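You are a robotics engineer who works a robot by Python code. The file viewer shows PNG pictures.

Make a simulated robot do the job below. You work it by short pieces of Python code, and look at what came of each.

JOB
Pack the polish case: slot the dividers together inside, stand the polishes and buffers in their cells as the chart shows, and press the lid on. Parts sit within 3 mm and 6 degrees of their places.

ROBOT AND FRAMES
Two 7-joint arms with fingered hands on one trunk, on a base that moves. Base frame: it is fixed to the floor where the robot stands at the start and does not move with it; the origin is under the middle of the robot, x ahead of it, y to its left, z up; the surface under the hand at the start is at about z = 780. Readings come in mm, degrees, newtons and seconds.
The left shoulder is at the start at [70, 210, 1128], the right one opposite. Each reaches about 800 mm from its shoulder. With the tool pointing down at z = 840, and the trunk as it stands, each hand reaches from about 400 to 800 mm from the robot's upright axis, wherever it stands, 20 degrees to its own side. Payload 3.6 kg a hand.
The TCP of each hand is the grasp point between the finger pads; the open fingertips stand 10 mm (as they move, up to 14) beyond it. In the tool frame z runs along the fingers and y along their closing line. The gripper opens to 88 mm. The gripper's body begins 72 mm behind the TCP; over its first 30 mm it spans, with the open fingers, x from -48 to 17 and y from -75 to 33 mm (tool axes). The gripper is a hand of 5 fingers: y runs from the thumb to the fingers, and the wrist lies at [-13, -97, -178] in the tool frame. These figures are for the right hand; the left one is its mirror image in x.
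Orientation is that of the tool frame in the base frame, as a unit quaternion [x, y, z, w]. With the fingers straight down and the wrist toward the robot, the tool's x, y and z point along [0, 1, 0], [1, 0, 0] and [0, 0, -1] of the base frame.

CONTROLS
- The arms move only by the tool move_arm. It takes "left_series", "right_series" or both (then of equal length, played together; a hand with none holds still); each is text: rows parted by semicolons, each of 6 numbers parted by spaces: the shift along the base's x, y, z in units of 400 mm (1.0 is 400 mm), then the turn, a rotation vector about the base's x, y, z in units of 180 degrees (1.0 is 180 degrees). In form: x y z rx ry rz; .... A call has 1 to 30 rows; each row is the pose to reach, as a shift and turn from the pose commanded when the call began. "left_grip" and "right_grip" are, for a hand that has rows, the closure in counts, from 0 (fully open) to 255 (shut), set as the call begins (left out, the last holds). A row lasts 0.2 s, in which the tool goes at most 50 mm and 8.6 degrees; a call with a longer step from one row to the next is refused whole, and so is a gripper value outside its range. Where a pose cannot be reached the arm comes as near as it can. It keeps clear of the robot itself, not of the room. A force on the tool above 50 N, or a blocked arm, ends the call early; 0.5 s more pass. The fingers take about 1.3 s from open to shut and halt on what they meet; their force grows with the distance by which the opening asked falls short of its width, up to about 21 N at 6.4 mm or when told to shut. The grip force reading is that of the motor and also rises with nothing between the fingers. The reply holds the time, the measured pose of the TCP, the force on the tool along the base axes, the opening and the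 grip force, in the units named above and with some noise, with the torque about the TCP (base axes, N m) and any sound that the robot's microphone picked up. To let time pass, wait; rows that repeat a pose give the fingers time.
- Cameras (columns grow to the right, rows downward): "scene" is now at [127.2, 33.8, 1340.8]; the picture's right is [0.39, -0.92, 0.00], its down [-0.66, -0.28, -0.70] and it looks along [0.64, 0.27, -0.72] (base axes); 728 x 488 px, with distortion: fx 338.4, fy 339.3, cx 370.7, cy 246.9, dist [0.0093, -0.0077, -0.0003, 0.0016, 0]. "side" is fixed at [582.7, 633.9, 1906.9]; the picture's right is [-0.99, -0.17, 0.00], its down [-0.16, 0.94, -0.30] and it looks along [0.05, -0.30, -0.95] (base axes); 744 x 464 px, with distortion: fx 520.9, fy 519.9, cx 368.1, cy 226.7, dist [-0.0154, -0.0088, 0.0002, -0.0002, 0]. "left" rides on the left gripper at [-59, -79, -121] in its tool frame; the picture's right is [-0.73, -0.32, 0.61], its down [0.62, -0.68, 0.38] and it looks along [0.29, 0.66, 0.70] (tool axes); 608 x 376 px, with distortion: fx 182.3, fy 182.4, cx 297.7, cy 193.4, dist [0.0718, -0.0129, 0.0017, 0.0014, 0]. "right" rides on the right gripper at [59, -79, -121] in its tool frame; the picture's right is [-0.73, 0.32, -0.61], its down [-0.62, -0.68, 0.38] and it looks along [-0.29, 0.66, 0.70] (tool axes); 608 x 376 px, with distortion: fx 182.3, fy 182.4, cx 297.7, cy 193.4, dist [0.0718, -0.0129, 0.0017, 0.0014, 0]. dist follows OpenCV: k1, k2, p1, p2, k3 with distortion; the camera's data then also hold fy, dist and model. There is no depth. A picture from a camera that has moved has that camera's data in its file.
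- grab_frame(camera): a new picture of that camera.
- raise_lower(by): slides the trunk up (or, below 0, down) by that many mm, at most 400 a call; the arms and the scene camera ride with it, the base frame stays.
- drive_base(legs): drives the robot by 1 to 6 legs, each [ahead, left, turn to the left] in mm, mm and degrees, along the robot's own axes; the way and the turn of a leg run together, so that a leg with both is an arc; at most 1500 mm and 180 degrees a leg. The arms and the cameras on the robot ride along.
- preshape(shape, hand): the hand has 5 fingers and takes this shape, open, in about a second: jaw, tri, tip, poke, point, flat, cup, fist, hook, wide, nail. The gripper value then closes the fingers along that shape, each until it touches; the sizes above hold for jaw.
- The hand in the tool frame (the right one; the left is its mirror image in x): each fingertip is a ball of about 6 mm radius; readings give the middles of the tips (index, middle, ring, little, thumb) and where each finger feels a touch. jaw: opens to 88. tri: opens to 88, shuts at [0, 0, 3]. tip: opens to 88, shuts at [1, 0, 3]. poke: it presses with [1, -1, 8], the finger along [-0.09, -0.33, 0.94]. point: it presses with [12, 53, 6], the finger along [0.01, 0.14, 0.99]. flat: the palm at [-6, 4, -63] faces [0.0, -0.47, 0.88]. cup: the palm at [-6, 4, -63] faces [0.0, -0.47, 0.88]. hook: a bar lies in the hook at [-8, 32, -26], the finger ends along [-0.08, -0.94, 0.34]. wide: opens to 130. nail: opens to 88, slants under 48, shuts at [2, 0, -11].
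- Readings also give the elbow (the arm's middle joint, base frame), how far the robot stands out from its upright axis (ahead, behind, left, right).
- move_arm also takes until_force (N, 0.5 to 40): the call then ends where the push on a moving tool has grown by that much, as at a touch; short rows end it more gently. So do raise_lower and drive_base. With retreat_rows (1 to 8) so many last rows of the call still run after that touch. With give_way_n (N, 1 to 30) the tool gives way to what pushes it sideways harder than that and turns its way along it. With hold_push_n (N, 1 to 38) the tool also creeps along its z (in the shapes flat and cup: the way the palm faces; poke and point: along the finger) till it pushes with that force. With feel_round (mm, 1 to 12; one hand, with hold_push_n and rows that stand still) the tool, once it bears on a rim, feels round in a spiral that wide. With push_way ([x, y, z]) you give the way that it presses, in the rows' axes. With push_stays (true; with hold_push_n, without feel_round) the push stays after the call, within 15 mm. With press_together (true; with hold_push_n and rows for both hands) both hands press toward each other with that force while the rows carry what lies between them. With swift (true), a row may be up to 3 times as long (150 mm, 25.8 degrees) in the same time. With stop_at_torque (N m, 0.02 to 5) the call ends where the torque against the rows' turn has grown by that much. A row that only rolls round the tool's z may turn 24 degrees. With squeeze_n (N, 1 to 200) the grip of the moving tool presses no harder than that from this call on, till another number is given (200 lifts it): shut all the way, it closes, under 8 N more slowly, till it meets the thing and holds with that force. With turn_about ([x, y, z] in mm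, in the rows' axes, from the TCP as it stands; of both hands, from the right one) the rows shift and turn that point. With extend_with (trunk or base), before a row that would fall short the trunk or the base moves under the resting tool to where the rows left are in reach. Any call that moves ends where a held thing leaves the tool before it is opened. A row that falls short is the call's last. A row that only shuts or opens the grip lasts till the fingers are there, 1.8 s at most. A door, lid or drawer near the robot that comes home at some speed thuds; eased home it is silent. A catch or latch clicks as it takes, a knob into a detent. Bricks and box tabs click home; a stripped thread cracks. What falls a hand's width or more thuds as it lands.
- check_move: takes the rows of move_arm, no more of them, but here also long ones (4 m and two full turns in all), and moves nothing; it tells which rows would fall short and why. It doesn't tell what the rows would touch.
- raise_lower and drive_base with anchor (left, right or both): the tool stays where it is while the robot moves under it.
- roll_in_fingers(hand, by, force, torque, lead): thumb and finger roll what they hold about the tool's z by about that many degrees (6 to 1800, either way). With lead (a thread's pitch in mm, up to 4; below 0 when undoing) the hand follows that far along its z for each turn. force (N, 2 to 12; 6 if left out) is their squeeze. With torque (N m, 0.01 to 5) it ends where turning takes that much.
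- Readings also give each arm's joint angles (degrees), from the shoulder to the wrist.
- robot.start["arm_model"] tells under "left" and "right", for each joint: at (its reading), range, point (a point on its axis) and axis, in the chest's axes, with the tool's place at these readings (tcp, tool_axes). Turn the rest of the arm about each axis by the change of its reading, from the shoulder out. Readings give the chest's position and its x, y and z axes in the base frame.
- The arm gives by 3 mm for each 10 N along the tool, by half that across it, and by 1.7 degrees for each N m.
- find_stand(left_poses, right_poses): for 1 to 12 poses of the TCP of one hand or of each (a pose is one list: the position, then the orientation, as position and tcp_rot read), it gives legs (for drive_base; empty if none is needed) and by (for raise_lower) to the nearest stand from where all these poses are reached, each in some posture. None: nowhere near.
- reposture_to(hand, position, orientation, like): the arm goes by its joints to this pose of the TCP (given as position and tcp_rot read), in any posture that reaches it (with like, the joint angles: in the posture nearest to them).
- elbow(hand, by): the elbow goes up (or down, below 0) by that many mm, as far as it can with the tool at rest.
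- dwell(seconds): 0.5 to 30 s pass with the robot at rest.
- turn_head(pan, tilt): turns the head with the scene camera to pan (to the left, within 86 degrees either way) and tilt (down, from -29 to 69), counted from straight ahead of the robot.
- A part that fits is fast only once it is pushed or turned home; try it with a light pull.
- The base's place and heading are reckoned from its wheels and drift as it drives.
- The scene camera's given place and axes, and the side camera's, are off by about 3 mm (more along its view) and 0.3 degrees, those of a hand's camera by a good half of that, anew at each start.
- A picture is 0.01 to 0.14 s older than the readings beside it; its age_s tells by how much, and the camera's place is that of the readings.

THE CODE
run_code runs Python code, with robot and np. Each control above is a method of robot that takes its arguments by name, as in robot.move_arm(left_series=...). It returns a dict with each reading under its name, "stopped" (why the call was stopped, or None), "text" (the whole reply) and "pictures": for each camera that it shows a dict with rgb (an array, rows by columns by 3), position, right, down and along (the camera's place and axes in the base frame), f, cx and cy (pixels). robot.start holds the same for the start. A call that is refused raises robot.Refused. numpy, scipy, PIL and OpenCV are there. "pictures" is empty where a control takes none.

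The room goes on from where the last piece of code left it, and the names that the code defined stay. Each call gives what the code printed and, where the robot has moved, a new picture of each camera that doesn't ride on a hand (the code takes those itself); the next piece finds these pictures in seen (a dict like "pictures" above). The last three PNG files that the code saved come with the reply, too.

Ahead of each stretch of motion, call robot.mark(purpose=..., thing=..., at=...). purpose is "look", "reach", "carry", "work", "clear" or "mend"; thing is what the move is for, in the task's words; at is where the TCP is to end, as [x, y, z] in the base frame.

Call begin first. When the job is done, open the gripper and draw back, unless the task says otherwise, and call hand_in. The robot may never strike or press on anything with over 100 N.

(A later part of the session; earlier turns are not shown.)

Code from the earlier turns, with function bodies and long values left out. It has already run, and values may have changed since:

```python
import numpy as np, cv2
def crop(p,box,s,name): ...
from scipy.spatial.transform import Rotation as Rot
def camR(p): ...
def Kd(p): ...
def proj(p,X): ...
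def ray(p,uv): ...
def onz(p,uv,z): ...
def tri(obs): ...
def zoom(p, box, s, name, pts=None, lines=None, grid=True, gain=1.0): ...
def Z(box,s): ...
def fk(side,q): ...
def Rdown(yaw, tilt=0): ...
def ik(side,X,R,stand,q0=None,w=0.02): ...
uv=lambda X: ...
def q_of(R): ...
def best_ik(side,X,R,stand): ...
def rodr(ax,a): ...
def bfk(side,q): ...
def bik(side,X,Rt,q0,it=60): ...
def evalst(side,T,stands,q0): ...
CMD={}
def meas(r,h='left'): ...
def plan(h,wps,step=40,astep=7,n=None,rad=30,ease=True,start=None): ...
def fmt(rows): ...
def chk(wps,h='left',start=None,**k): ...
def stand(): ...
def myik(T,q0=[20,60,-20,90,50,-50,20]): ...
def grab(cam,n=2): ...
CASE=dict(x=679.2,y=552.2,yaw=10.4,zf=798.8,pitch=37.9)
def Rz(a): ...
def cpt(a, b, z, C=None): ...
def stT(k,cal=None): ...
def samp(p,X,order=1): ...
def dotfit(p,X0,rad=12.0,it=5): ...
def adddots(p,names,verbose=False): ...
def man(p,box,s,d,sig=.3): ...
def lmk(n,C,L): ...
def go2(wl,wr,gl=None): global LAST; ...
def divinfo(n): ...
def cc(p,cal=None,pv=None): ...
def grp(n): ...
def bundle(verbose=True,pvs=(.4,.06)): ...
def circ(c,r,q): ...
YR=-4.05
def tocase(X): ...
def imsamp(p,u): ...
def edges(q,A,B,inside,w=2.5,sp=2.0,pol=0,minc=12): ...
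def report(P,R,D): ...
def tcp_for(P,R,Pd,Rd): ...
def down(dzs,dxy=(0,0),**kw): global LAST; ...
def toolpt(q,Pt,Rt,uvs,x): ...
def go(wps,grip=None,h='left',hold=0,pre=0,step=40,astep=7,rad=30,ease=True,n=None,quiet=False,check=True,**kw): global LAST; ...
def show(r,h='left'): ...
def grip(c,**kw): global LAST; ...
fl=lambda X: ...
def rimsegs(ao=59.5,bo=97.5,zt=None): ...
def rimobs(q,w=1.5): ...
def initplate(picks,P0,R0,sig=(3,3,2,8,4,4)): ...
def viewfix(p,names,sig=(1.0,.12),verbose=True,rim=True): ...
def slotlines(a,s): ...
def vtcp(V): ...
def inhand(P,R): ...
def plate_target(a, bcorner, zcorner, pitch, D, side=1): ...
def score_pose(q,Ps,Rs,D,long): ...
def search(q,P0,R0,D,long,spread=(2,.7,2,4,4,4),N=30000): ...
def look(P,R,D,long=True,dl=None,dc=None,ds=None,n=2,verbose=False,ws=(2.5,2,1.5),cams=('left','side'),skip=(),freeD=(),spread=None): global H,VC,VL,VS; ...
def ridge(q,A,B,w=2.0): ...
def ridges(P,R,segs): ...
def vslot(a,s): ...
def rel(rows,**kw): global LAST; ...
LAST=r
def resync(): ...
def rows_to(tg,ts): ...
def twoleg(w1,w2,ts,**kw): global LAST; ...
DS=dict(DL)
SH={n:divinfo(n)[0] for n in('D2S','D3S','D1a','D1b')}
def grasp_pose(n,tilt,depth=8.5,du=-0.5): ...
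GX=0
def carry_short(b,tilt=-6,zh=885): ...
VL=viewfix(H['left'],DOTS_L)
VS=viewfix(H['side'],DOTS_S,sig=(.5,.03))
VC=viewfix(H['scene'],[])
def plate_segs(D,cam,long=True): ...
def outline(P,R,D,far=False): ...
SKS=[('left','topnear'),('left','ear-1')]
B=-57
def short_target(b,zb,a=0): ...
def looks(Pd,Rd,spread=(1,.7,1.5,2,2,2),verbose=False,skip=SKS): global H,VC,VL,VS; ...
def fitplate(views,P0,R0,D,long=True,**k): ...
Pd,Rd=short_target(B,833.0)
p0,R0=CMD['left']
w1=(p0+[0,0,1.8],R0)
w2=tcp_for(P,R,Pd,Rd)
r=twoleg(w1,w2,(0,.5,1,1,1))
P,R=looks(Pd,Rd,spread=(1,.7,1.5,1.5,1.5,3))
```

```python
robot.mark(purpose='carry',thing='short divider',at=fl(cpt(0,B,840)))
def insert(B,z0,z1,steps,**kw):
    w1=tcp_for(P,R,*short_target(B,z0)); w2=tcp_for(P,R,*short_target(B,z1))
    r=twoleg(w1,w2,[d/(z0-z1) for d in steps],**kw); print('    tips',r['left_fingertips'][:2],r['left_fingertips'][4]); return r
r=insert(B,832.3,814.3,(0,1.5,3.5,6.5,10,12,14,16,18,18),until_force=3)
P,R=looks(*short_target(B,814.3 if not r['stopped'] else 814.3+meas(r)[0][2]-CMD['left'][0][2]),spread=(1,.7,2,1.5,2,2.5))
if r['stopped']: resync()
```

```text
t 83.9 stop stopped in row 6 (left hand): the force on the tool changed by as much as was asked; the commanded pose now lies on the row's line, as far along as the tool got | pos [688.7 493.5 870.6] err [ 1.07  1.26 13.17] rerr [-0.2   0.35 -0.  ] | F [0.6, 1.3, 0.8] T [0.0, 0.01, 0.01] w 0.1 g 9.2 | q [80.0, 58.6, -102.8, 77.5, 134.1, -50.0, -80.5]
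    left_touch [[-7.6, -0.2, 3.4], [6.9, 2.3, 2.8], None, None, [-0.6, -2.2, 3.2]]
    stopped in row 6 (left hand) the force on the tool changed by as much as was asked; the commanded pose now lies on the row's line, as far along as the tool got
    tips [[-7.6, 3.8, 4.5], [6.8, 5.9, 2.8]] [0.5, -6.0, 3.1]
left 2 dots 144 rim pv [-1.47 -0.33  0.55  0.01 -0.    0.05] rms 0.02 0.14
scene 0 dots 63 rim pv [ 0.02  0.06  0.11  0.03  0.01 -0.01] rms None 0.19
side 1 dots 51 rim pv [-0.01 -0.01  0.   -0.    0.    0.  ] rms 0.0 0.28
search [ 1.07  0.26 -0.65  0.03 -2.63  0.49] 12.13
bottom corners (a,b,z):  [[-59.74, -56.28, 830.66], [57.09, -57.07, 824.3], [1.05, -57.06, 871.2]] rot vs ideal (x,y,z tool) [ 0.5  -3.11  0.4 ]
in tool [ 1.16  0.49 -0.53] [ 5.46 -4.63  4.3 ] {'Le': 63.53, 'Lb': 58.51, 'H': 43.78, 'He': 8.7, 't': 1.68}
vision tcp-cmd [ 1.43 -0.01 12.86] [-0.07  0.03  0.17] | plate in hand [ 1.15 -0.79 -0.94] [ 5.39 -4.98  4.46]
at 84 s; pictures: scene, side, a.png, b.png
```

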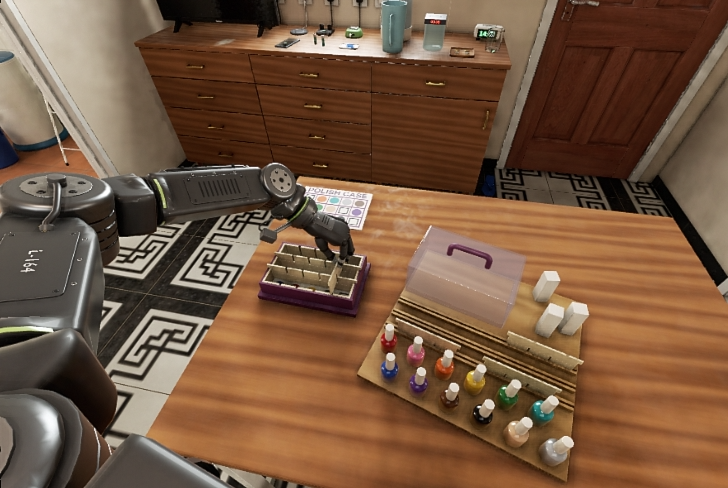

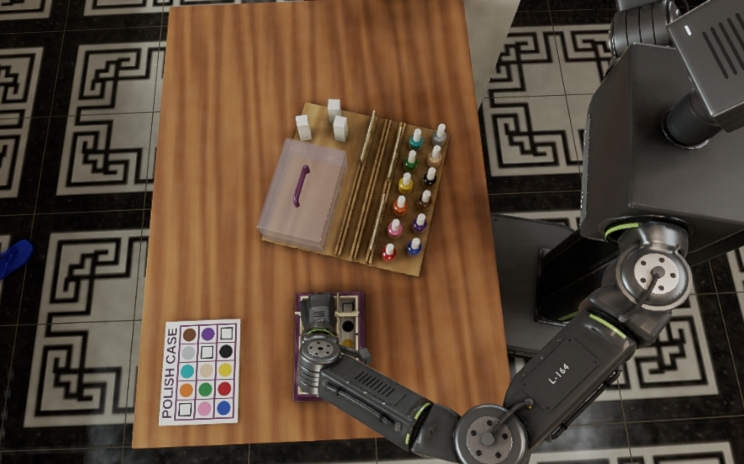

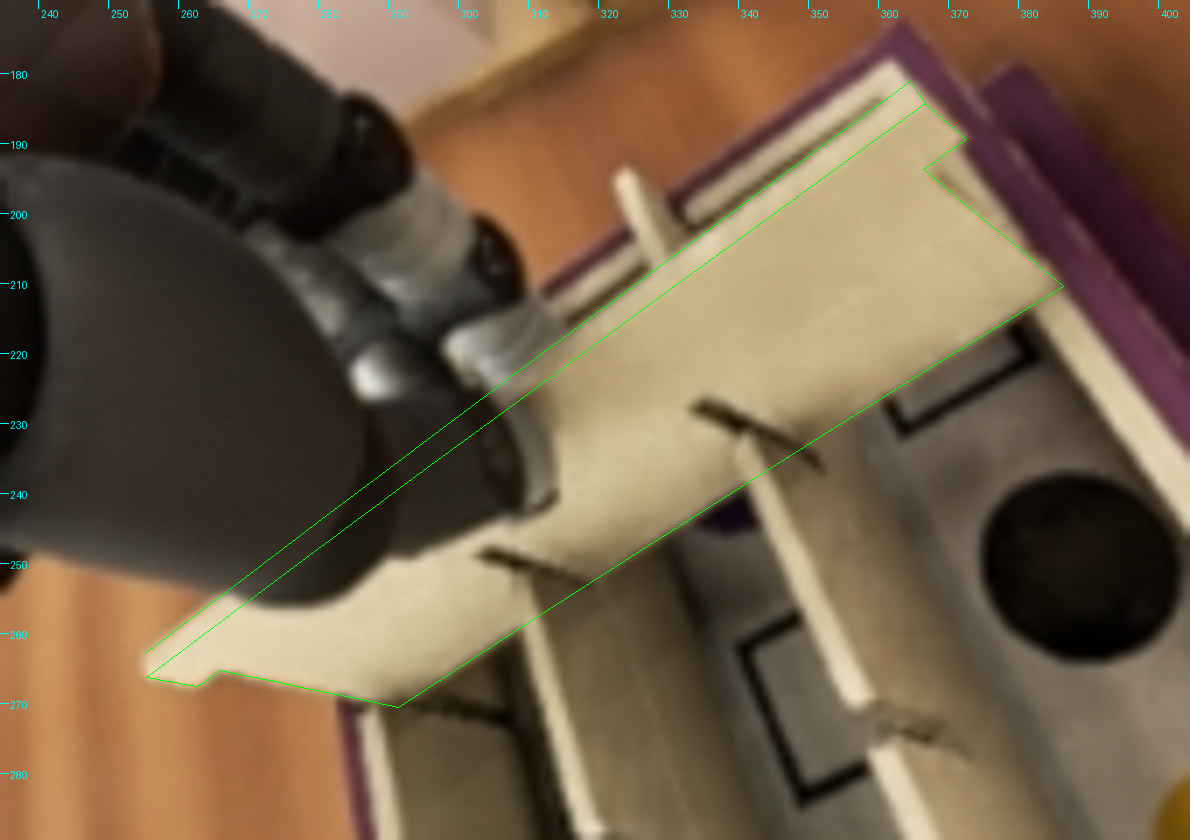

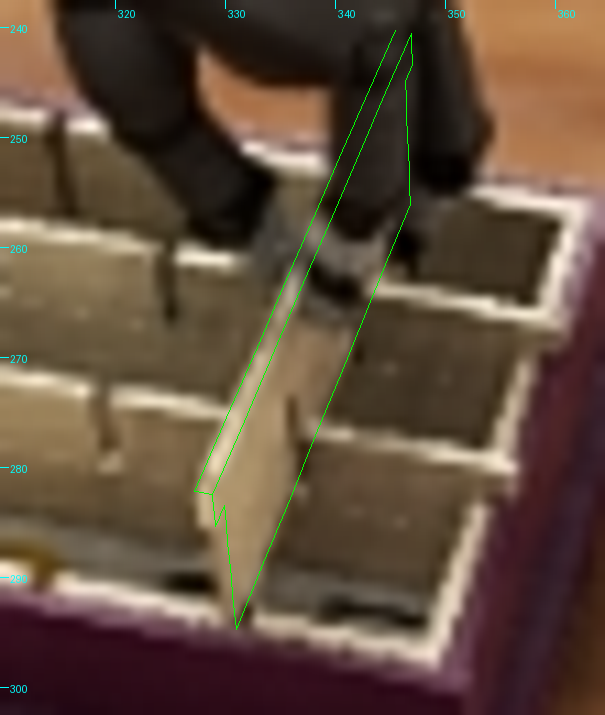

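```python
robot.mark(purpose='mend',thing='short divider',at=fl(cpt(0,B,872)))
Pd,Rd=plate_target(58.3,B,825.6,-3.2,DS,side=1); p0,R0=CMD['left']
w1=(p0+[0,0,1.3],R0); w2=tcp_for(P,R,Pd,Rd)
r=twoleg(w1,w2,(0,1,1,1)); print(r['left_fingertips'])
P,R=looks(Pd,Rd,spread=(1,.7,1.5,1.5,1.5,1.5))
def wslot(b,s): return [[cpt(s*55.5,b+k,CASE['zt']),cpt(s*59.5,b+k,CASE['zt'])] for k in(-1.85,1.85)]
zoom(VL,(360,188,405,233),16,'c.png',lines=wslot(B,-1))
```

```text
t 84.8 stop None | pos [688.7 493.5 871.7] err [-0.41  1.    0.02] rerr [0.1  0.4  0.09] | F [0.21, -0.17, -0.14] T [-0.03, 0.03, 0.02] w 0.1 g 9.3 | q [79.8, 58.8, -102.5, 77.6, 134.4, -49.9, -80.3]
    left_touch [[-6.8, 1.2, 4.0], [8.5, 1.9, 3.4], None, None, [-0.2, -0.7, 2.5]]
[[-7.9, 4.9, 4.0], [8.5, 5.8, 2.8], [21.4, -4.2, -54.6], [30.8, -4.4, -58.8], [0.6, -5.2, 3.1]]
left 1 dots 146 rim pv [-1.07 -0.78  0.19  0.01 -0.02  0.05] rms 0.02 0.18
scene 0 dots 63 rim pv [ 0.01  0.01  0.12  0.02  0.01 -0.02] rms None 0.2
side 1 dots 51 rim pv [-0.01 -0.03 -0.02 -0.    0.    0.  ] rms 0.02 0.28
search [-0.45 -0.4  -2.75  1.44 -0.36  0.25] 11.21
bottom corners (a,b,z):  [[-59.29, -53.75, 836.44], [57.53, -54.68, 829.83], [1.57, -57.12, 876.75]] rot vs ideal (x,y,z tool) [ 3.8  -3.22  0.56]
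in tool [ 1.76  1.02 -4.94] [ 9.12 -4.58  5.08] {'Le': 63.53, 'Lb': 58.51, 'H': 43.78, 'He': 8.7, 't': 1.68}
vision tcp-cmd [ 0.58  0.21 -0.07] [0.23 0.14 0.19] | plate in hand [ 1.04  0.01 -5.13] [ 9.05 -4.86  5.18]
at 85 s; pictures: scene, side, a.png, b.png, c.png
```

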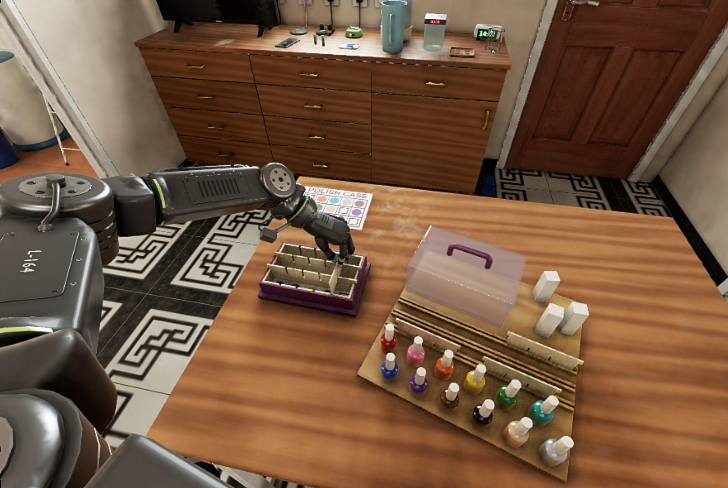

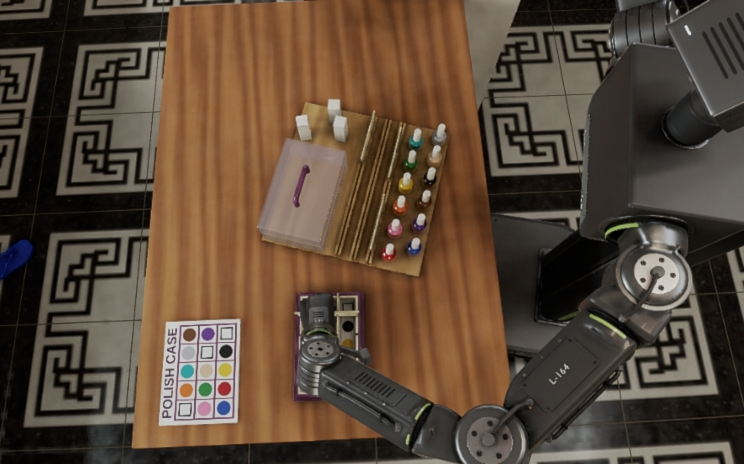

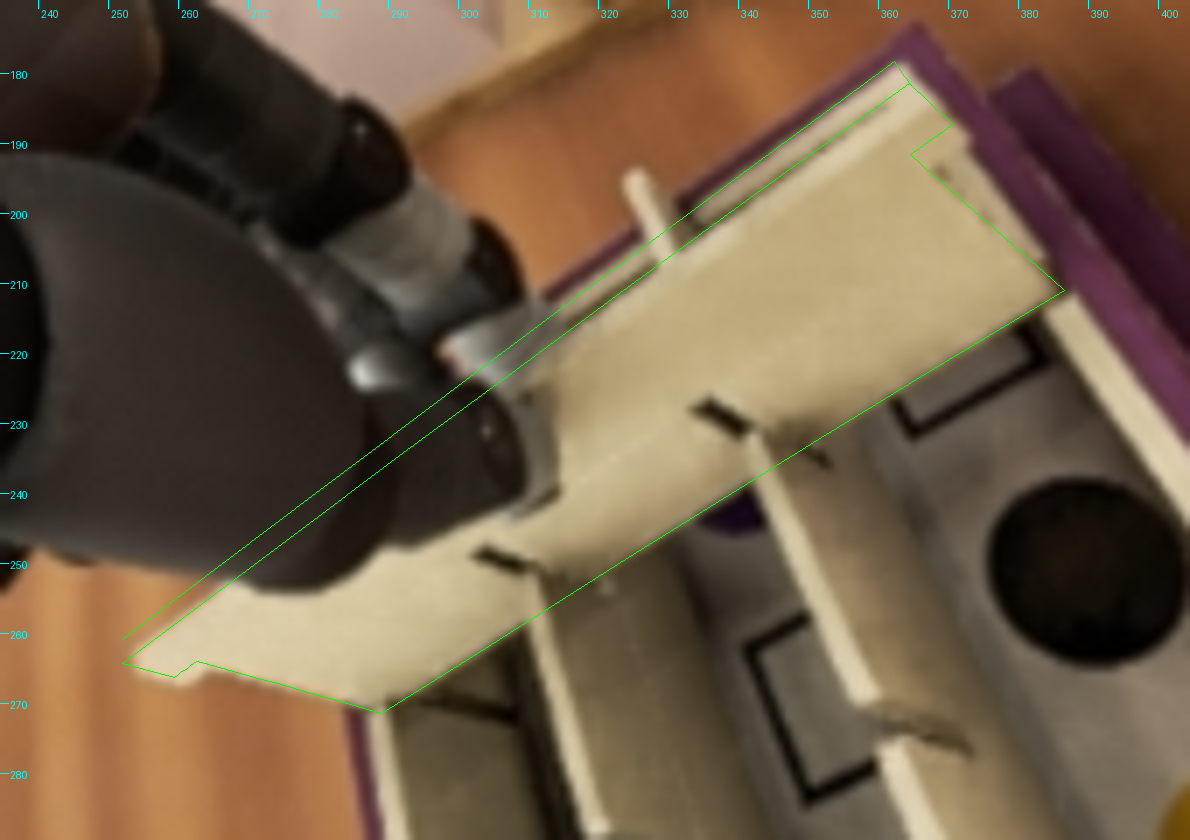

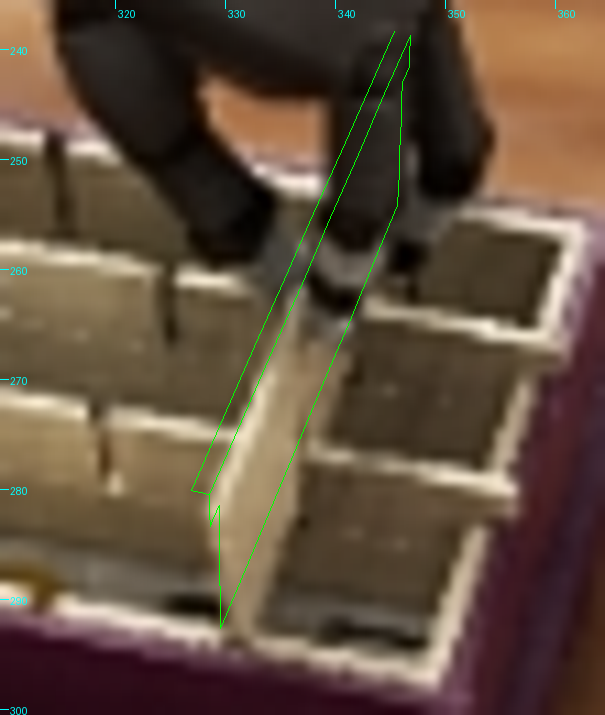

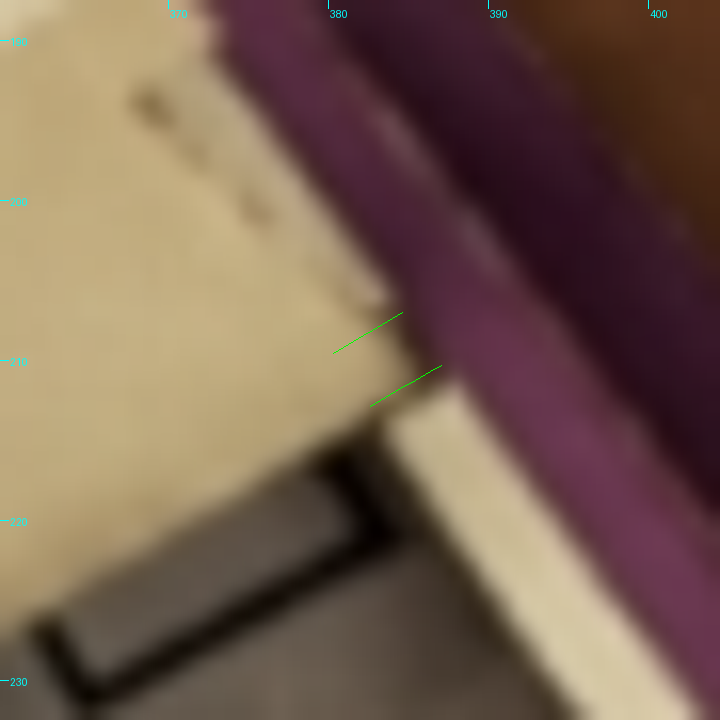

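```python
def refit(P0,R0,skip=SKS,verbose=False,ws=(1.5,1.3,1.3)):
    P,R,D=fitplate([VL,VS,VC],P0,R0,DS,False,ws=ws,verbose=verbose,skip=skip)
    report(P,R,D); inhand(P,R)
    zoom(VL,(235,170,405,290),7,'a.png',lines=outline(P,R,DS))
    u=proj(VC,P)[0].round().astype(int); zoom(VC,(u[0]-28,u[1]-22,u[0]+27,u[1]+43),11,'b.png',lines=outline(P,R,DS,True))
    return P,R
pv_,Rv_=vtcp(VL)
P,R=refit(pv_+Rv_@[1.15,-0.6,-0.94],Rv_@Rot.from_rotvec(np.radians([5.39,-4.98,4.46])).as_matrix(),verbose=True,skip=[('left','ear-1')])
```

```text
left topfar 26 med 0.08 mad 0.10
   left topnear 21 med 0.02 mad 0.11
   left topfar 4 med -0.08 mad 0.00
   left bot 17 med 0.02 mad 0.10
   left bot 13 med -0.01 mad 0.10
   left bot 11 med -0.02 mad 0.01
   left end-1 8 med -0.04 mad 0.15
   left earb-1 2 med 0.27 mad 0.05
   left end1 10 med -0.05 mad 0.10
   left ear1 2 med -0.07 mad 0.00
   left earb1 2 med -0.12 mad 0.00
   left slot-19 4 med -0.24 mad 0.20
   left slot-19 3 med -0.21 mad 0.00
   left slot19 4 med -0.12 mad 0.20
   left slot19 4 med -0.43 mad 0.05
   side topfar 9 med 0.11 mad 0.00
   side topfar 2 med -0.26 mad 0.00
   side low 8 med -0.11 mad 0.10
   side tip1 2 med -0.04 mad 0.05
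   scene topnear 8 med 0.07 mad 0.05
   scene topfar 11 med -0.08 mad 0.09
   scene botfar 8 med 0.02 mad 0.10
   scene botfar2 5 med 0.03 mad 0.10
   scene endn 4 med -0.16 mad 0.10
   left topfar 26 med 0.05 mad 0.15
   left topnear 21 med 0.01 mad 0.11
   left topfar 4 med -0.09 mad 0.00
   left bot 17 med 0.01 mad 0.10
   left bot 13 med -0.09 mad 0.10
   left bot 11 med 0.00 mad 0.10
   left end-1 8 med -0.02 mad 0.11
   left earb-1 2 med 0.31 mad 0.10
   left end1 10 med -0.04 mad 0.05
   left ear1 2 med -0.09 mad 0.00
   left earb1 2 med -0.11 mad 0.00
   left slot-19 4 med -0.26 mad 0.20
   left slot-19 3 med -0.19 mad 0.00
   left slot19 4 med -0.10 mad 0.20
   left slot19 4 med -0.45 mad 0.10
   side topfar 9 med 0.10 mad 0.10
   side topfar 2 med -0.21 mad 0.00
   side low 8 med -0.10 mad 0.10
   side tip1 2 med -0.01 mad 0.00
   scene topnear 8 med 0.10 mad 0.00
   scene topfar 11 med -0.10 mad 0.10
   scene botfar 8 med 0.04 mad 0.05
   scene botfar2 5 med 0.09 mad 0.00
   scene endn 4 med -0.14 mad 0.10
bottom corners (a,b,z):  [[-57.97, -57.52, 829.4], [59.02, -56.02, 827.27], [1.33, -57.33, 872.11]] rot vs ideal (x,y,z tool) [ 0.74 -1.05 -0.73]
in tool [ 1.41  0.78 -0.31] [ 5.99 -2.47  3.84] {'Le': 63.53, 'Lb': 58.51, 'H': 43.78, 'He': 8.7, 't': 1.68}
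vision tcp-cmd [ 0.58  0.21 -0.07] [0.23 0.14 0.19] | plate in hand [ 0.66 -0.23 -0.5 ] [ 5.92 -2.76  3.93]
at 85 s; pictures: a.png, b.png
```

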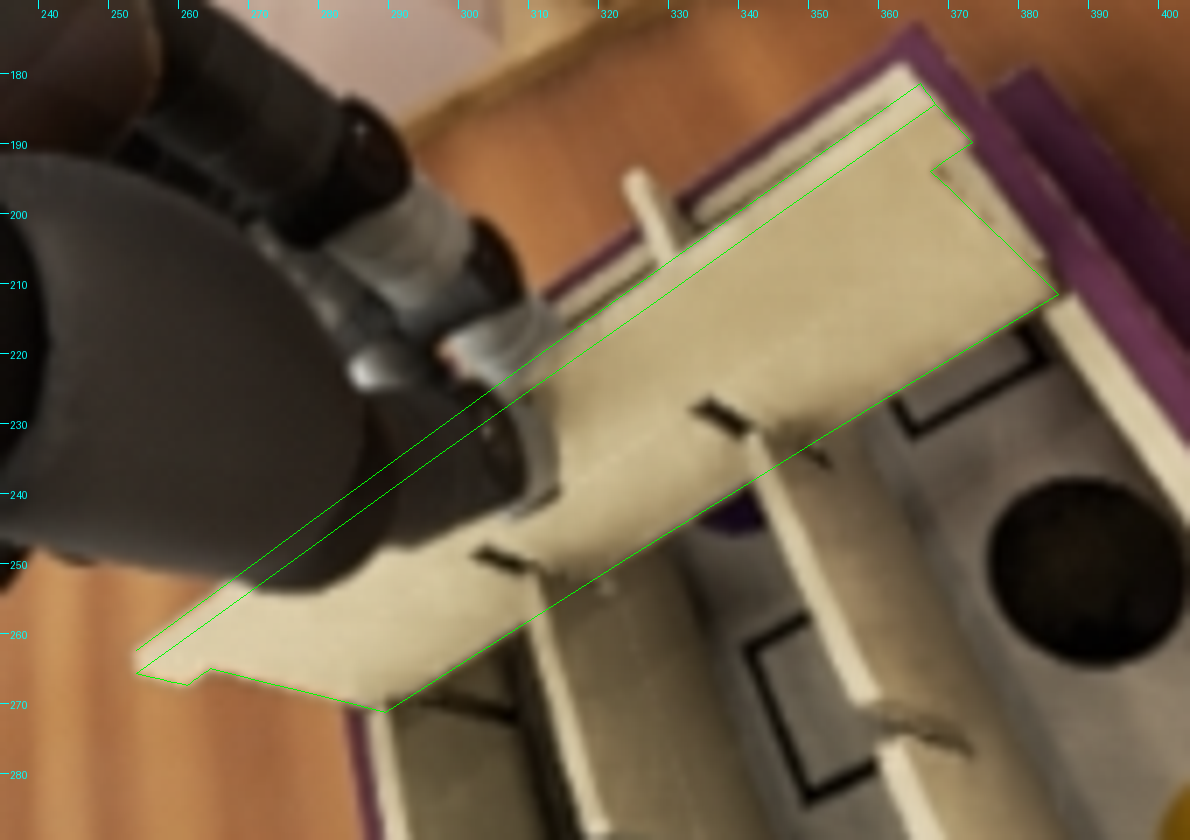

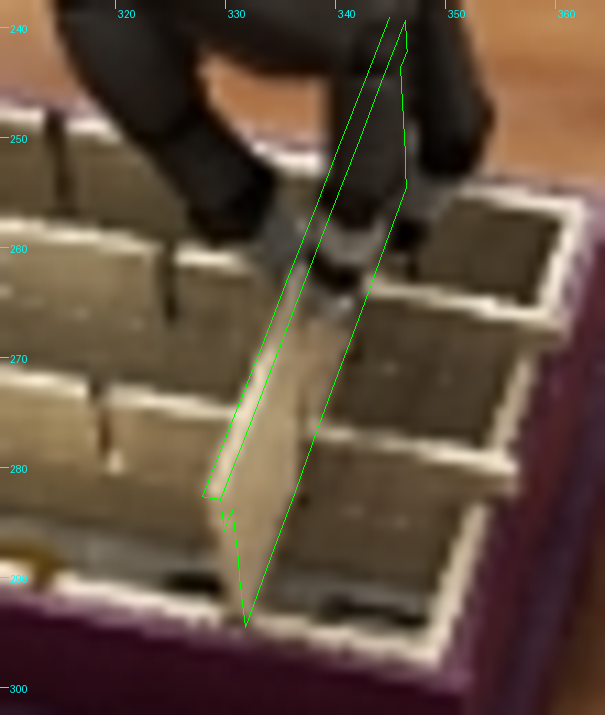

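```python
import inspect
print(CMD['left'][0],tocase(CMD['left'][0]),SH,GX,B)
```

```text
[689.11 492.5  871.68] [[  0.1  -57.75 871.68]] {'D2S': array([659.76, 290.38, 835.54]), 'D3S': array([679.17,  73.53, 835.56]), 'D1a': array([623.9 , 275.57, 835.51]), 'D1b': array([612.04, 106.04, 835.58])} 0 -57
at 85 s; pictures: none, as the robot has not moved
```

```python
print(SKS)
P,R=looks(P,R,spread=None)
print(LAST['left_fingertips'],LAST['left_gripper_width'],LAST['left_grasp_force'])
zoom(VL,(150,100,480,340),3.5,'c.png')
```

```text
[('left', 'topnear'), ('left', 'ear-1')]
left 1 dots 146 rim pv [-1.05 -0.77  0.21  0.01 -0.02  0.05] rms 0.01 0.18
scene 0 dots 61 rim pv [-0.    0.01  0.12  0.03  0.01 -0.02] rms None 0.2
side 1 dots 51 rim pv [-0.01 -0.04 -0.02 -0.    0.    0.  ] rms 0.02 0.28
bottom corners (a,b,z):  [[-57.95, -57.54, 829.36], [59.04, -56.05, 827.27], [1.33, -57.32, 872.09]] rot vs ideal (x,y,z tool) [ 0.7  -1.03 -0.73]
in tool [ 1.41  0.77 -0.29] [ 5.95 -2.45  3.85] {'Le': 63.53, 'Lb': 58.51, 'H': 43.78, 'He': 8.7, 't': 1.68}
vision tcp-cmd [ 0.58  0.21 -0.06] [0.23 0.15 0.19] | plate in hand [ 0.66 -0.23 -0.47] [ 5.88 -2.73  3.94]
[[-7.9, 4.9, 4.0], [8.5, 5.8, 2.8], [21.4, -4.2, -54.6], [30.8, -4.4, -58.8], [0.6, -5.2, 3.1]] 0.1 9.3
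at 85 s; pictures: a.png, b.png, c.png
```

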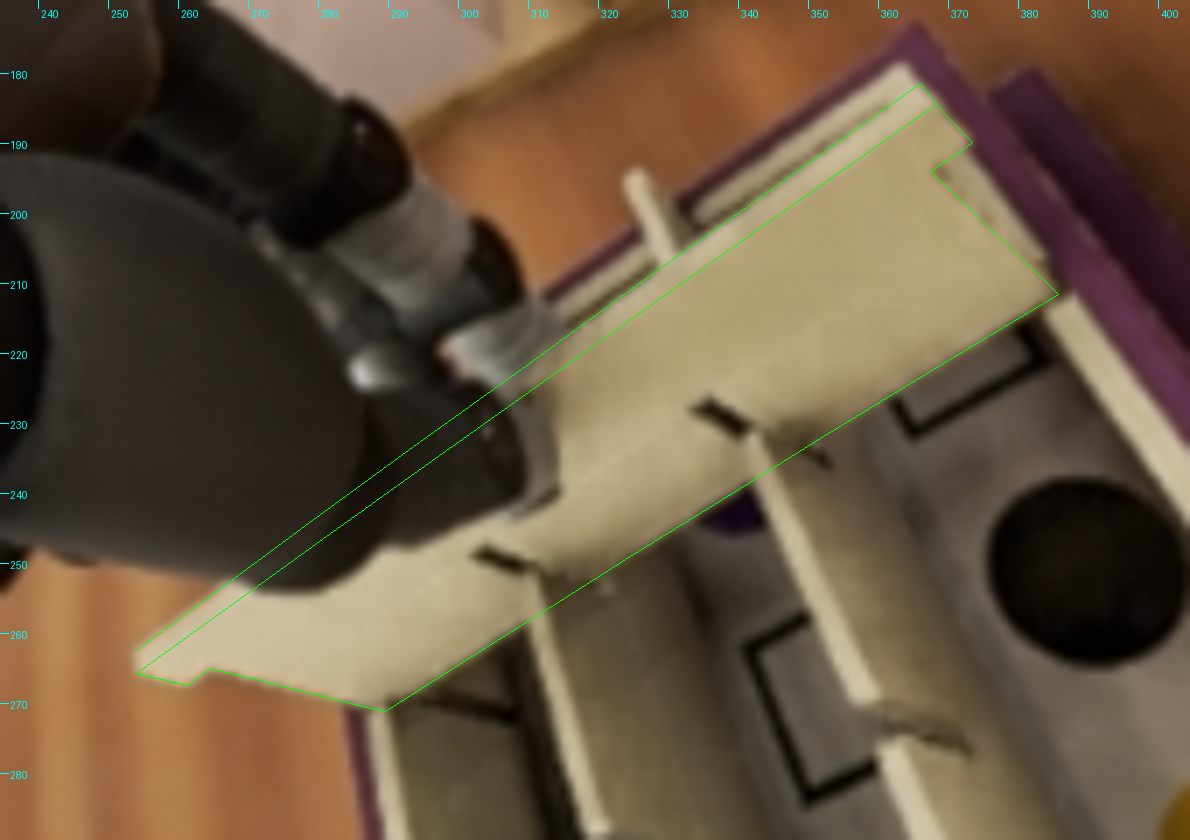

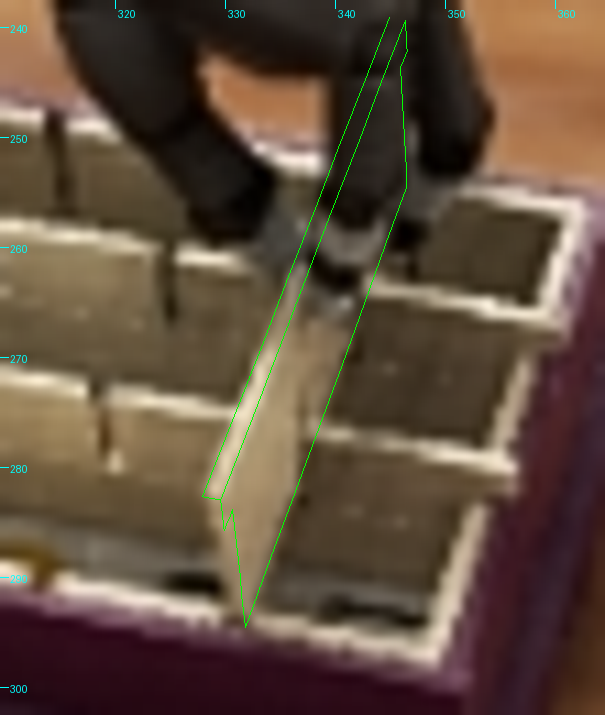

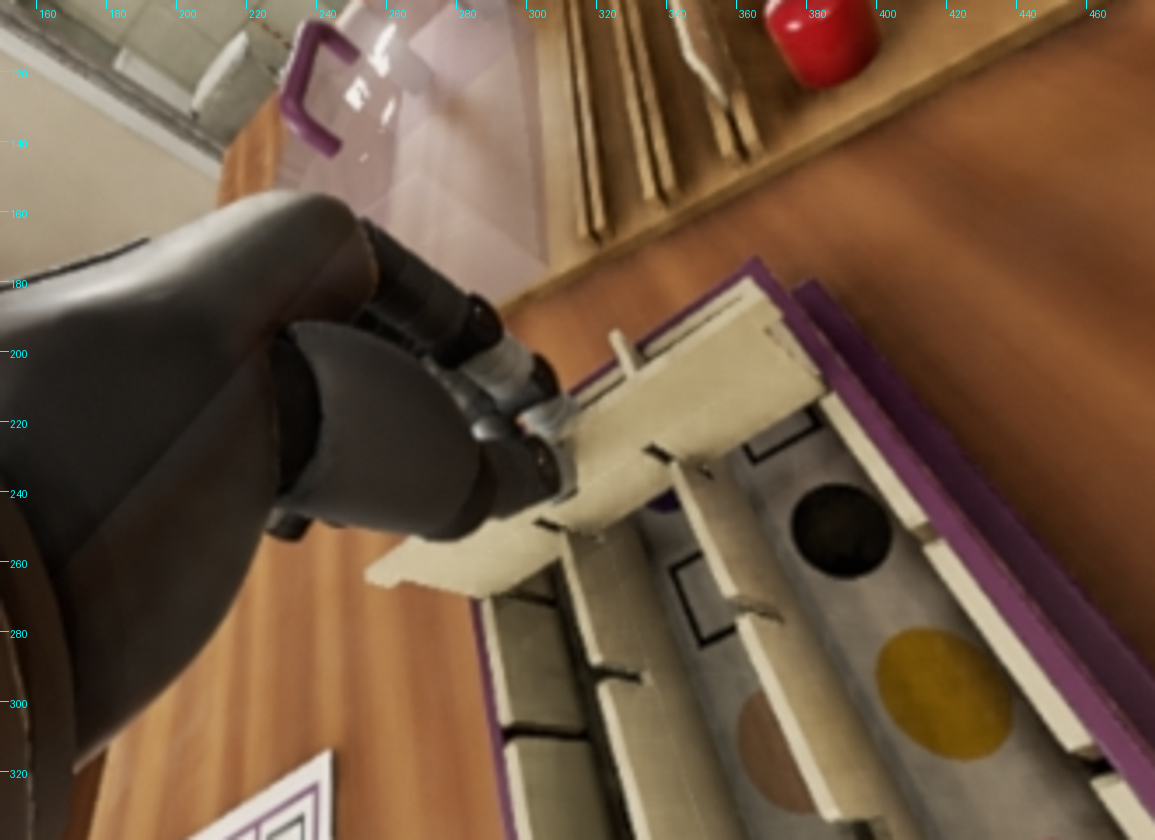

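```python
robot.mark(purpose='carry',thing='short divider',at=fl(cpt(0,B,840)))
r=insert(B,827.5,812,[0,1.5,3.5,6,9,12,15.5],until_force=3.5)
P,R=looks(*short_target(B,812),spread=None)
```

```text
t 86.8 stop None | pos [686.9 494.6 854.8] err [-0.84  2.01 -0.56] rerr [ 0.19  0.39 -0.18] | F [0.3, 0.1, -0.5] T [0.01, -0.03, 0.03] w 0.1 g 9.0 | q [76.6, 58.3, -101.0, 76.1, 135.5, -49.0, -84.4]
    left_touch [[-6.6, 1.4, 3.2], [8.3, 2.0, 3.5], None, None, [0.8, -1.5, 3.2]]
    tips [[-7.9, 4.9, 4.0], [8.5, 5.8, 2.8]] [0.6, -5.2, 3.1]
left 1 dots 148 rim pv [-1.89 -1.05  1.54  0.02 -0.06  0.06] rms 0.07 0.11
scene 0 dots 58 rim pv [ 0.03 -0.01  0.12  0.02  0.   -0.02] rms None 0.12
side 0 dots 67 rim pv [ 0.02 -0.04  0.01 -0.   -0.    0.  ] rms None 0.17
bottom corners (a,b,z):  [[-58.57, -57.76, 812.47], [58.42, -55.88, 812.37], [-0.05, -56.48, 856.2]] rot vs ideal (x,y,z tool) [-0.44 -0.04 -0.92]
in tool [ 1.63  1.42 -1.2 ] [ 5.45 -2.47  2.64] {'Le': 63.53, 'Lb': 58.51, 'H': 43.78, 'He': 8.7, 't': 1.68}
vision tcp-cmd [ 0.9   0.61 -0.17] [ 0.2   0.21 -0.04] | plate in hand [ 0.26 -0.38 -1.05] [ 5.48 -2.66  2.77]
at 87 s; pictures: scene, side, a.png, b.png
```

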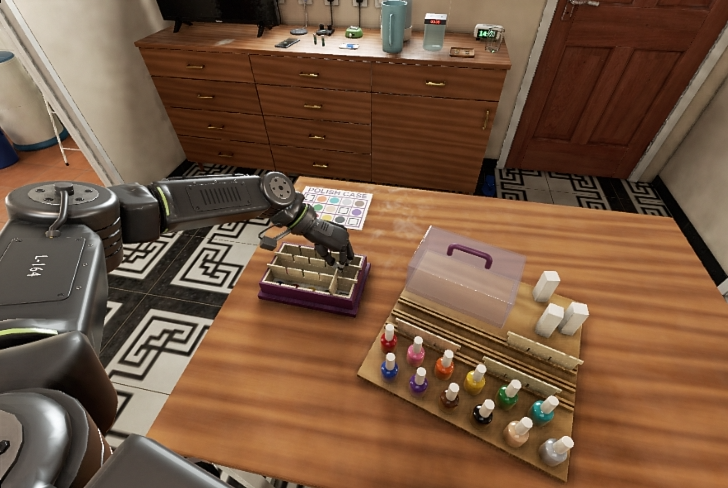

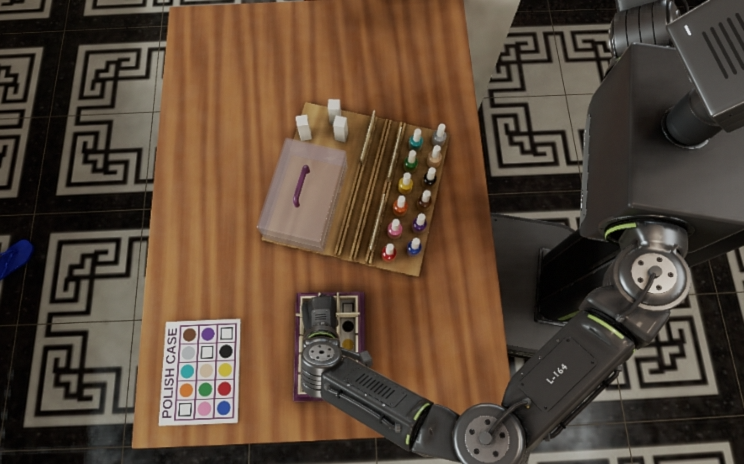

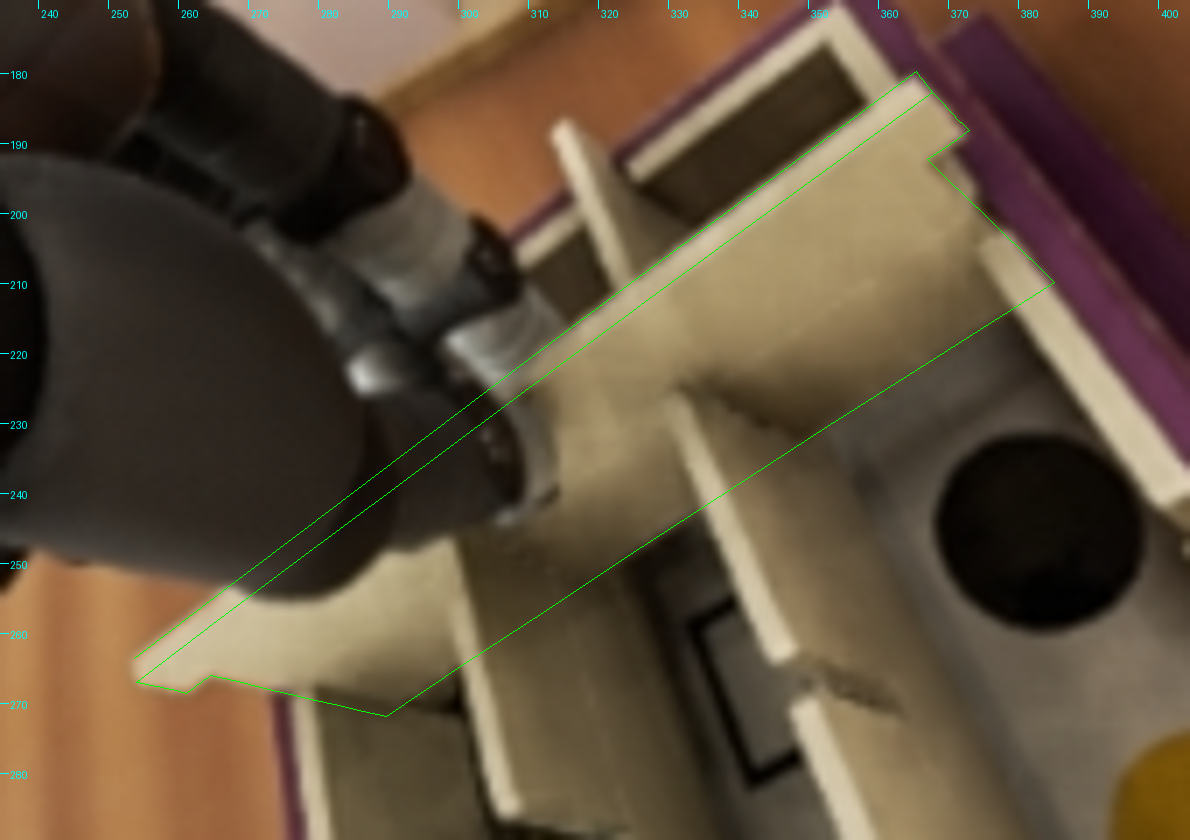

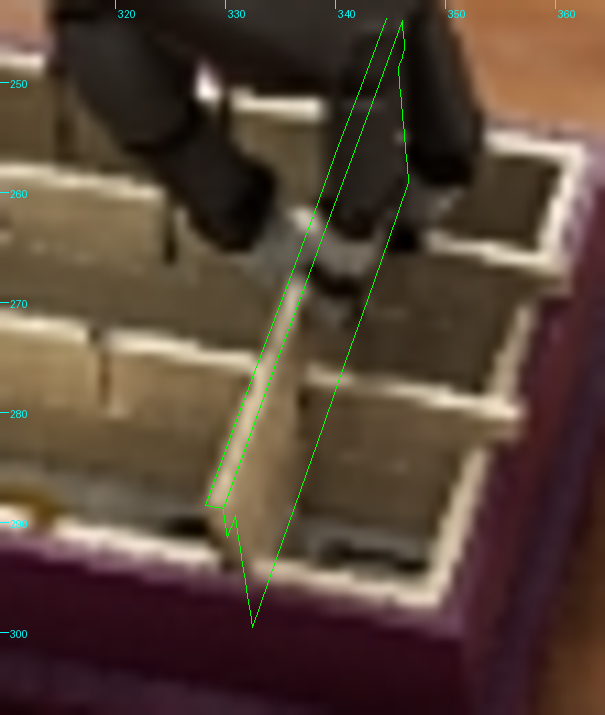

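```python
r=rel([(0,0,d) for d in (3,6,9,12,14,15.5,16.5,17.5)],until_force=4)
P,R=looks(*short_target(B,797.5),spread=None)
```

```text
t 89.3 stop stopped in row 8 (left hand): the force on the tool changed by as much as was asked; the commanded pose now lies on the row's line, as far along as the tool got | pos [688.5 492.3 840. ] err [ 0.76 -0.29  2.14] rerr [ 0.19  0.39 -0.18] | F [0.2, -0.1, 1.4] T [-0.01, 0.02, 0.01] w 0.1 g 8.9 | q [74.2, 57.3, -100.1, 74.5, 135.8, -48.3, -86.0]
    left_touch [[-7.2, 0.8, 1.9], [7.8, 2.3, 2.6], None, None, [-0.1, -1.3, 3.1]]
    stopped in row 8 (left hand) the force on the tool changed by as much as was asked; the commanded pose now lies on the row's line, as far along as the tool got
    tips [[-7.4, 4.7, 4.7], [8.5, 5.8, 2.8]] [-0.5, -4.7, 1.8]
left 1 dots 153 rim pv [-1.67 -0.9   1.2  -0.02  0.01  0.18] rms 0.07 0.12
scene 0 dots 54 rim pv [-0.05 -0.05  0.13  0.02  0.01 -0.02] rms None 0.14
side 0 dots 70 rim pv [ 0.03 -0.04  0.01 -0.   -0.    0.  ] rms None 0.16
bottom corners (a,b,z):  [[-57.08, -57.68, 797.38], [59.93, -57.2, 797.84], [1.25, -57.35, 841.39]] rot vs ideal (x,y,z tool) [-0.11  0.23 -0.23]
in tool [ 1.87 -0.23 -1.35] [ 5.75 -2.23  3.35] {'Le': 63.53, 'Lb': 58.51, 'H': 43.78, 'He': 8.7, 't': 1.68}
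vision tcp-cmd [ 0.68 -0.23  0.2 ] [ 0.24  0.15 -0.08] | plate in hand [ 1.92 -0.18 -1.14] [ 5.76 -2.48  3.44]
at 89 s; pictures: scene, side, a.png, b.png
```

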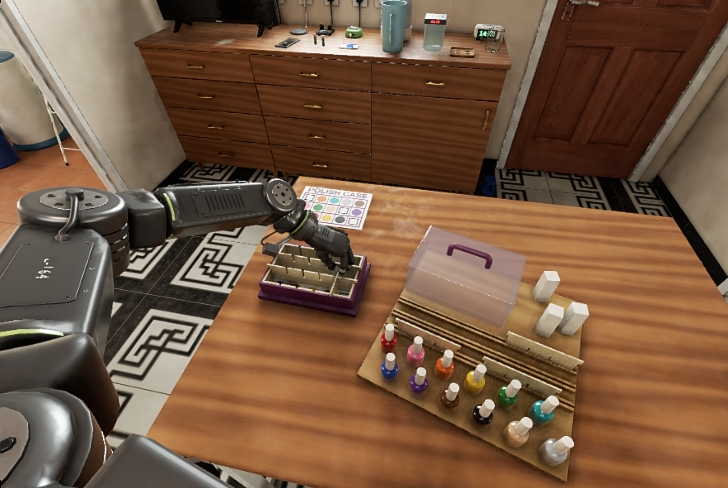

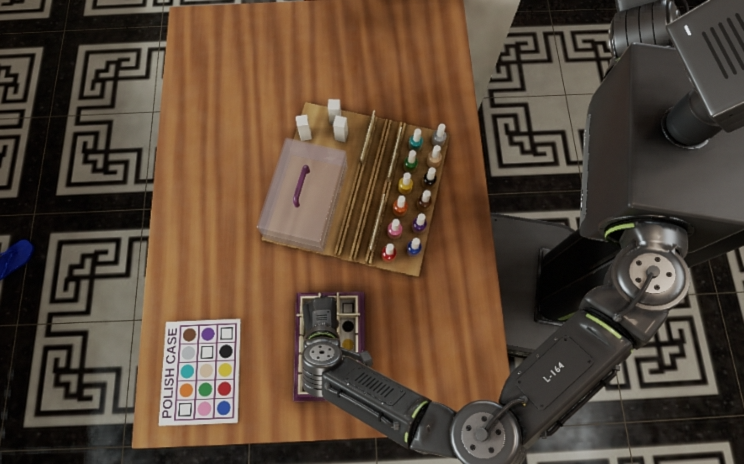

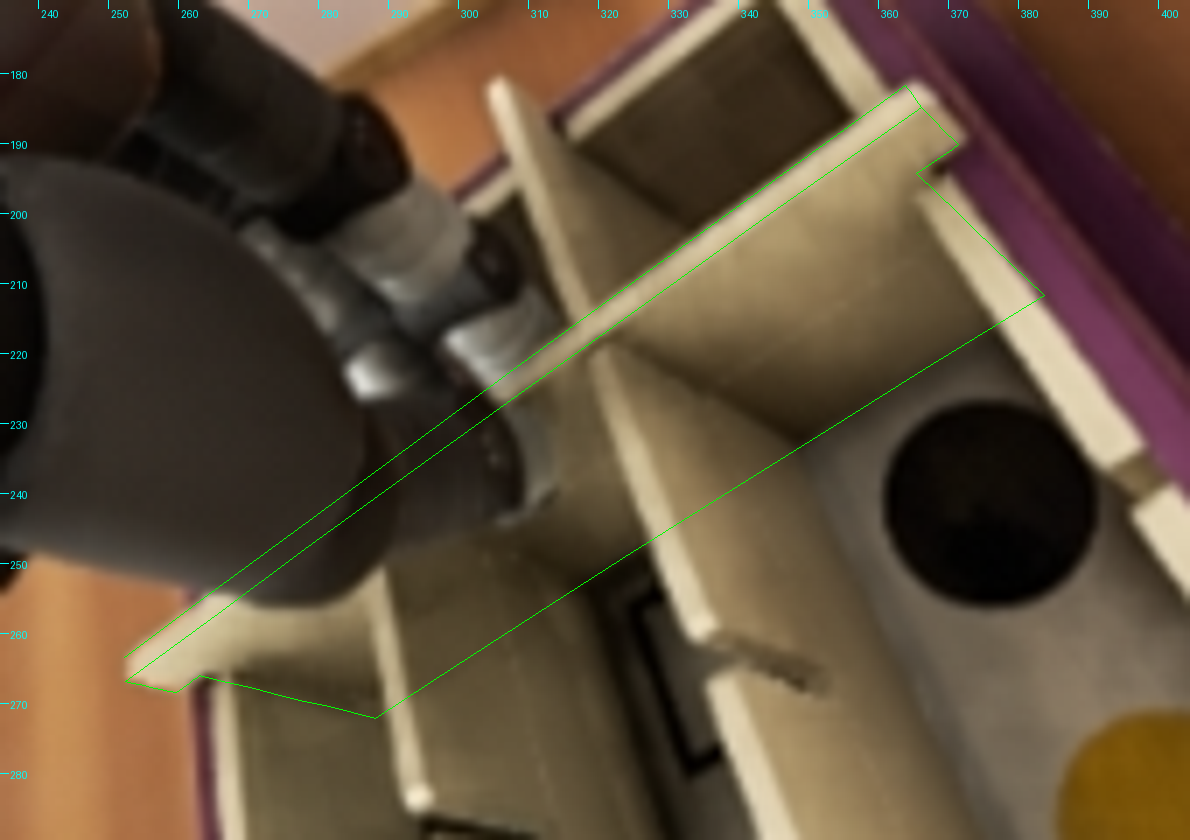

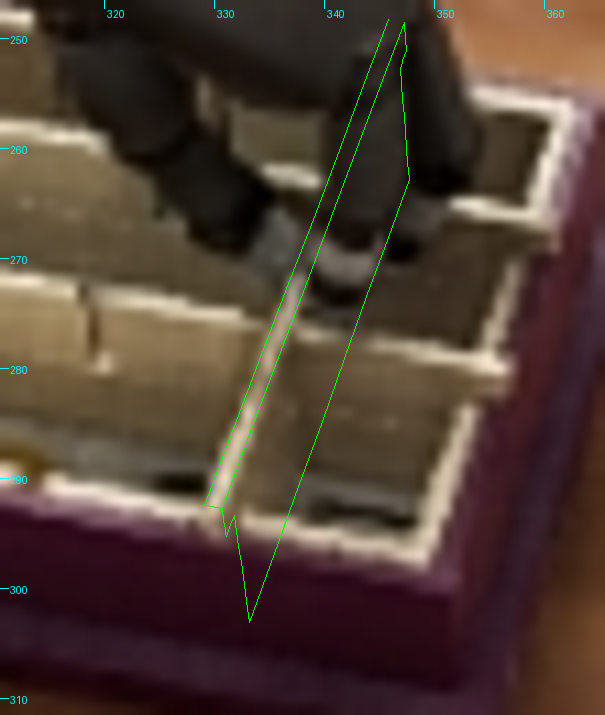

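```python
def grasp_pose(n,tilt,depth=10,du=-0.5,gx=0):
    Rg=Rdown(YR,tilt); return SH[n]+Rz(YR)@[du,gx,-depth]-3*Rg[:,2],Rg
G,Rg=grasp_pose('D3S',-5)
p0,R0=CMD['left']
wp=[(p0+[0,0,85],R0,35),(G+[0,0,105],Rg,45),(G+[0,0,24],Rg)]
print(G); chk(wp+[(G,Rg)])
```

```text
[678.41  73.59 828.55]
17 every row is in reach
left fingertips at the last pose, as now bent (base frame): [[683.0, 67.0, 824.0], [685.0, 82.0, 825.0], [671.0, 97.0, 882.0], [672.0, 107.0, 886.0], [673.0, 75.0, 826.0]]
at 89 s; pictures: scene, side
```

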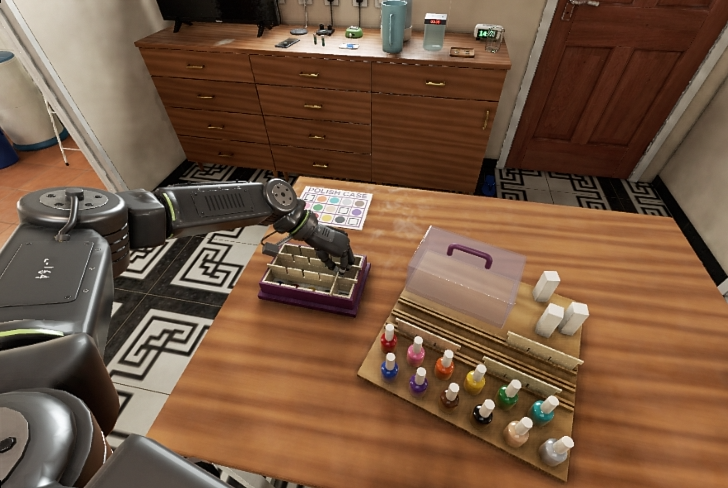

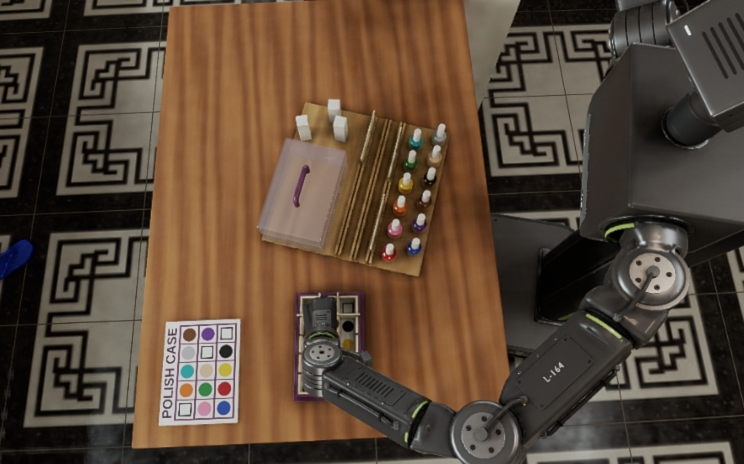

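```python
robot.mark(purpose='clear',thing='short divider',at=fl(p0))
grip(212)
robot.mark(purpose='reach',thing='short divider',at=fl(G))
r=go(wp,hold=1,astep=7.5)
H={c:grab(c,2) for c in ['left','scene','side']}
VL=cc(H['left'])
Ps=SH['D3S']; Rs=Rdown(YR)
zoom(VL,(200,130,440,330),5,'a.png',lines=outline(Ps,Rs,DS))
u=proj(cc(H['scene']),Ps)[0].round().astype(int); zoom(cc(H['scene']),(u[0]-70,u[1]-90,u[0]+70,u[1]+40),7,'b.png',lines=outline(Ps,Rs,DS))
u=proj(cc(H['scene']),cpt(0,0,830))[0].round().astype(int); zoom(cc(H['scene']),(u[0]-70,u[1]-50,u[0]+70,u[1]+50),7,'c.png',lines=outline(*short_target(B,797.5),DS))
print(r['left_fingertips'])
```

```text
t 91.0 stop None | pos [685.8 494.  839. ] err [-1.94  1.41 -1.  ] rerr [ 0.19  0.39 -0.18] | F [0.19, -0.15, 0.6] T [0.04, 0.0, 0.02] w 12.2 g 0.0 | q [74.1, 57.3, -100.1, 74.4, 135.9, -48.3, -86.2]
    tips [[-7.1, 12.9, 4.4], [7.8, 12.1, 2.6], [20.3, -6.4, -46.9], [31.2, -6.4, -53.9], [0.1, -13.8, 3.2]]
t 95.5 stop None | pos [679.2  74.8 852.9] err [0.79 1.21 0.35] rerr [-0.13  0.46 -0.01] | F [0.3, -0.2, -0.2] T [-0.01, 0.02, -0.01] w 12.2 g 0.0 | q [73.8, -3.0, -101.4, 78.4, 32.9, -73.9, 92.2]
[[-7.1, 12.9, 4.4], [7.8, 12.1, 2.6], [20.3, -6.4, -46.9], [31.1, -6.9, -51.9], [0.1, -13.8, 3.2]]
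at 95 s; pictures: scene, side, a.png, b.png, c.png
```

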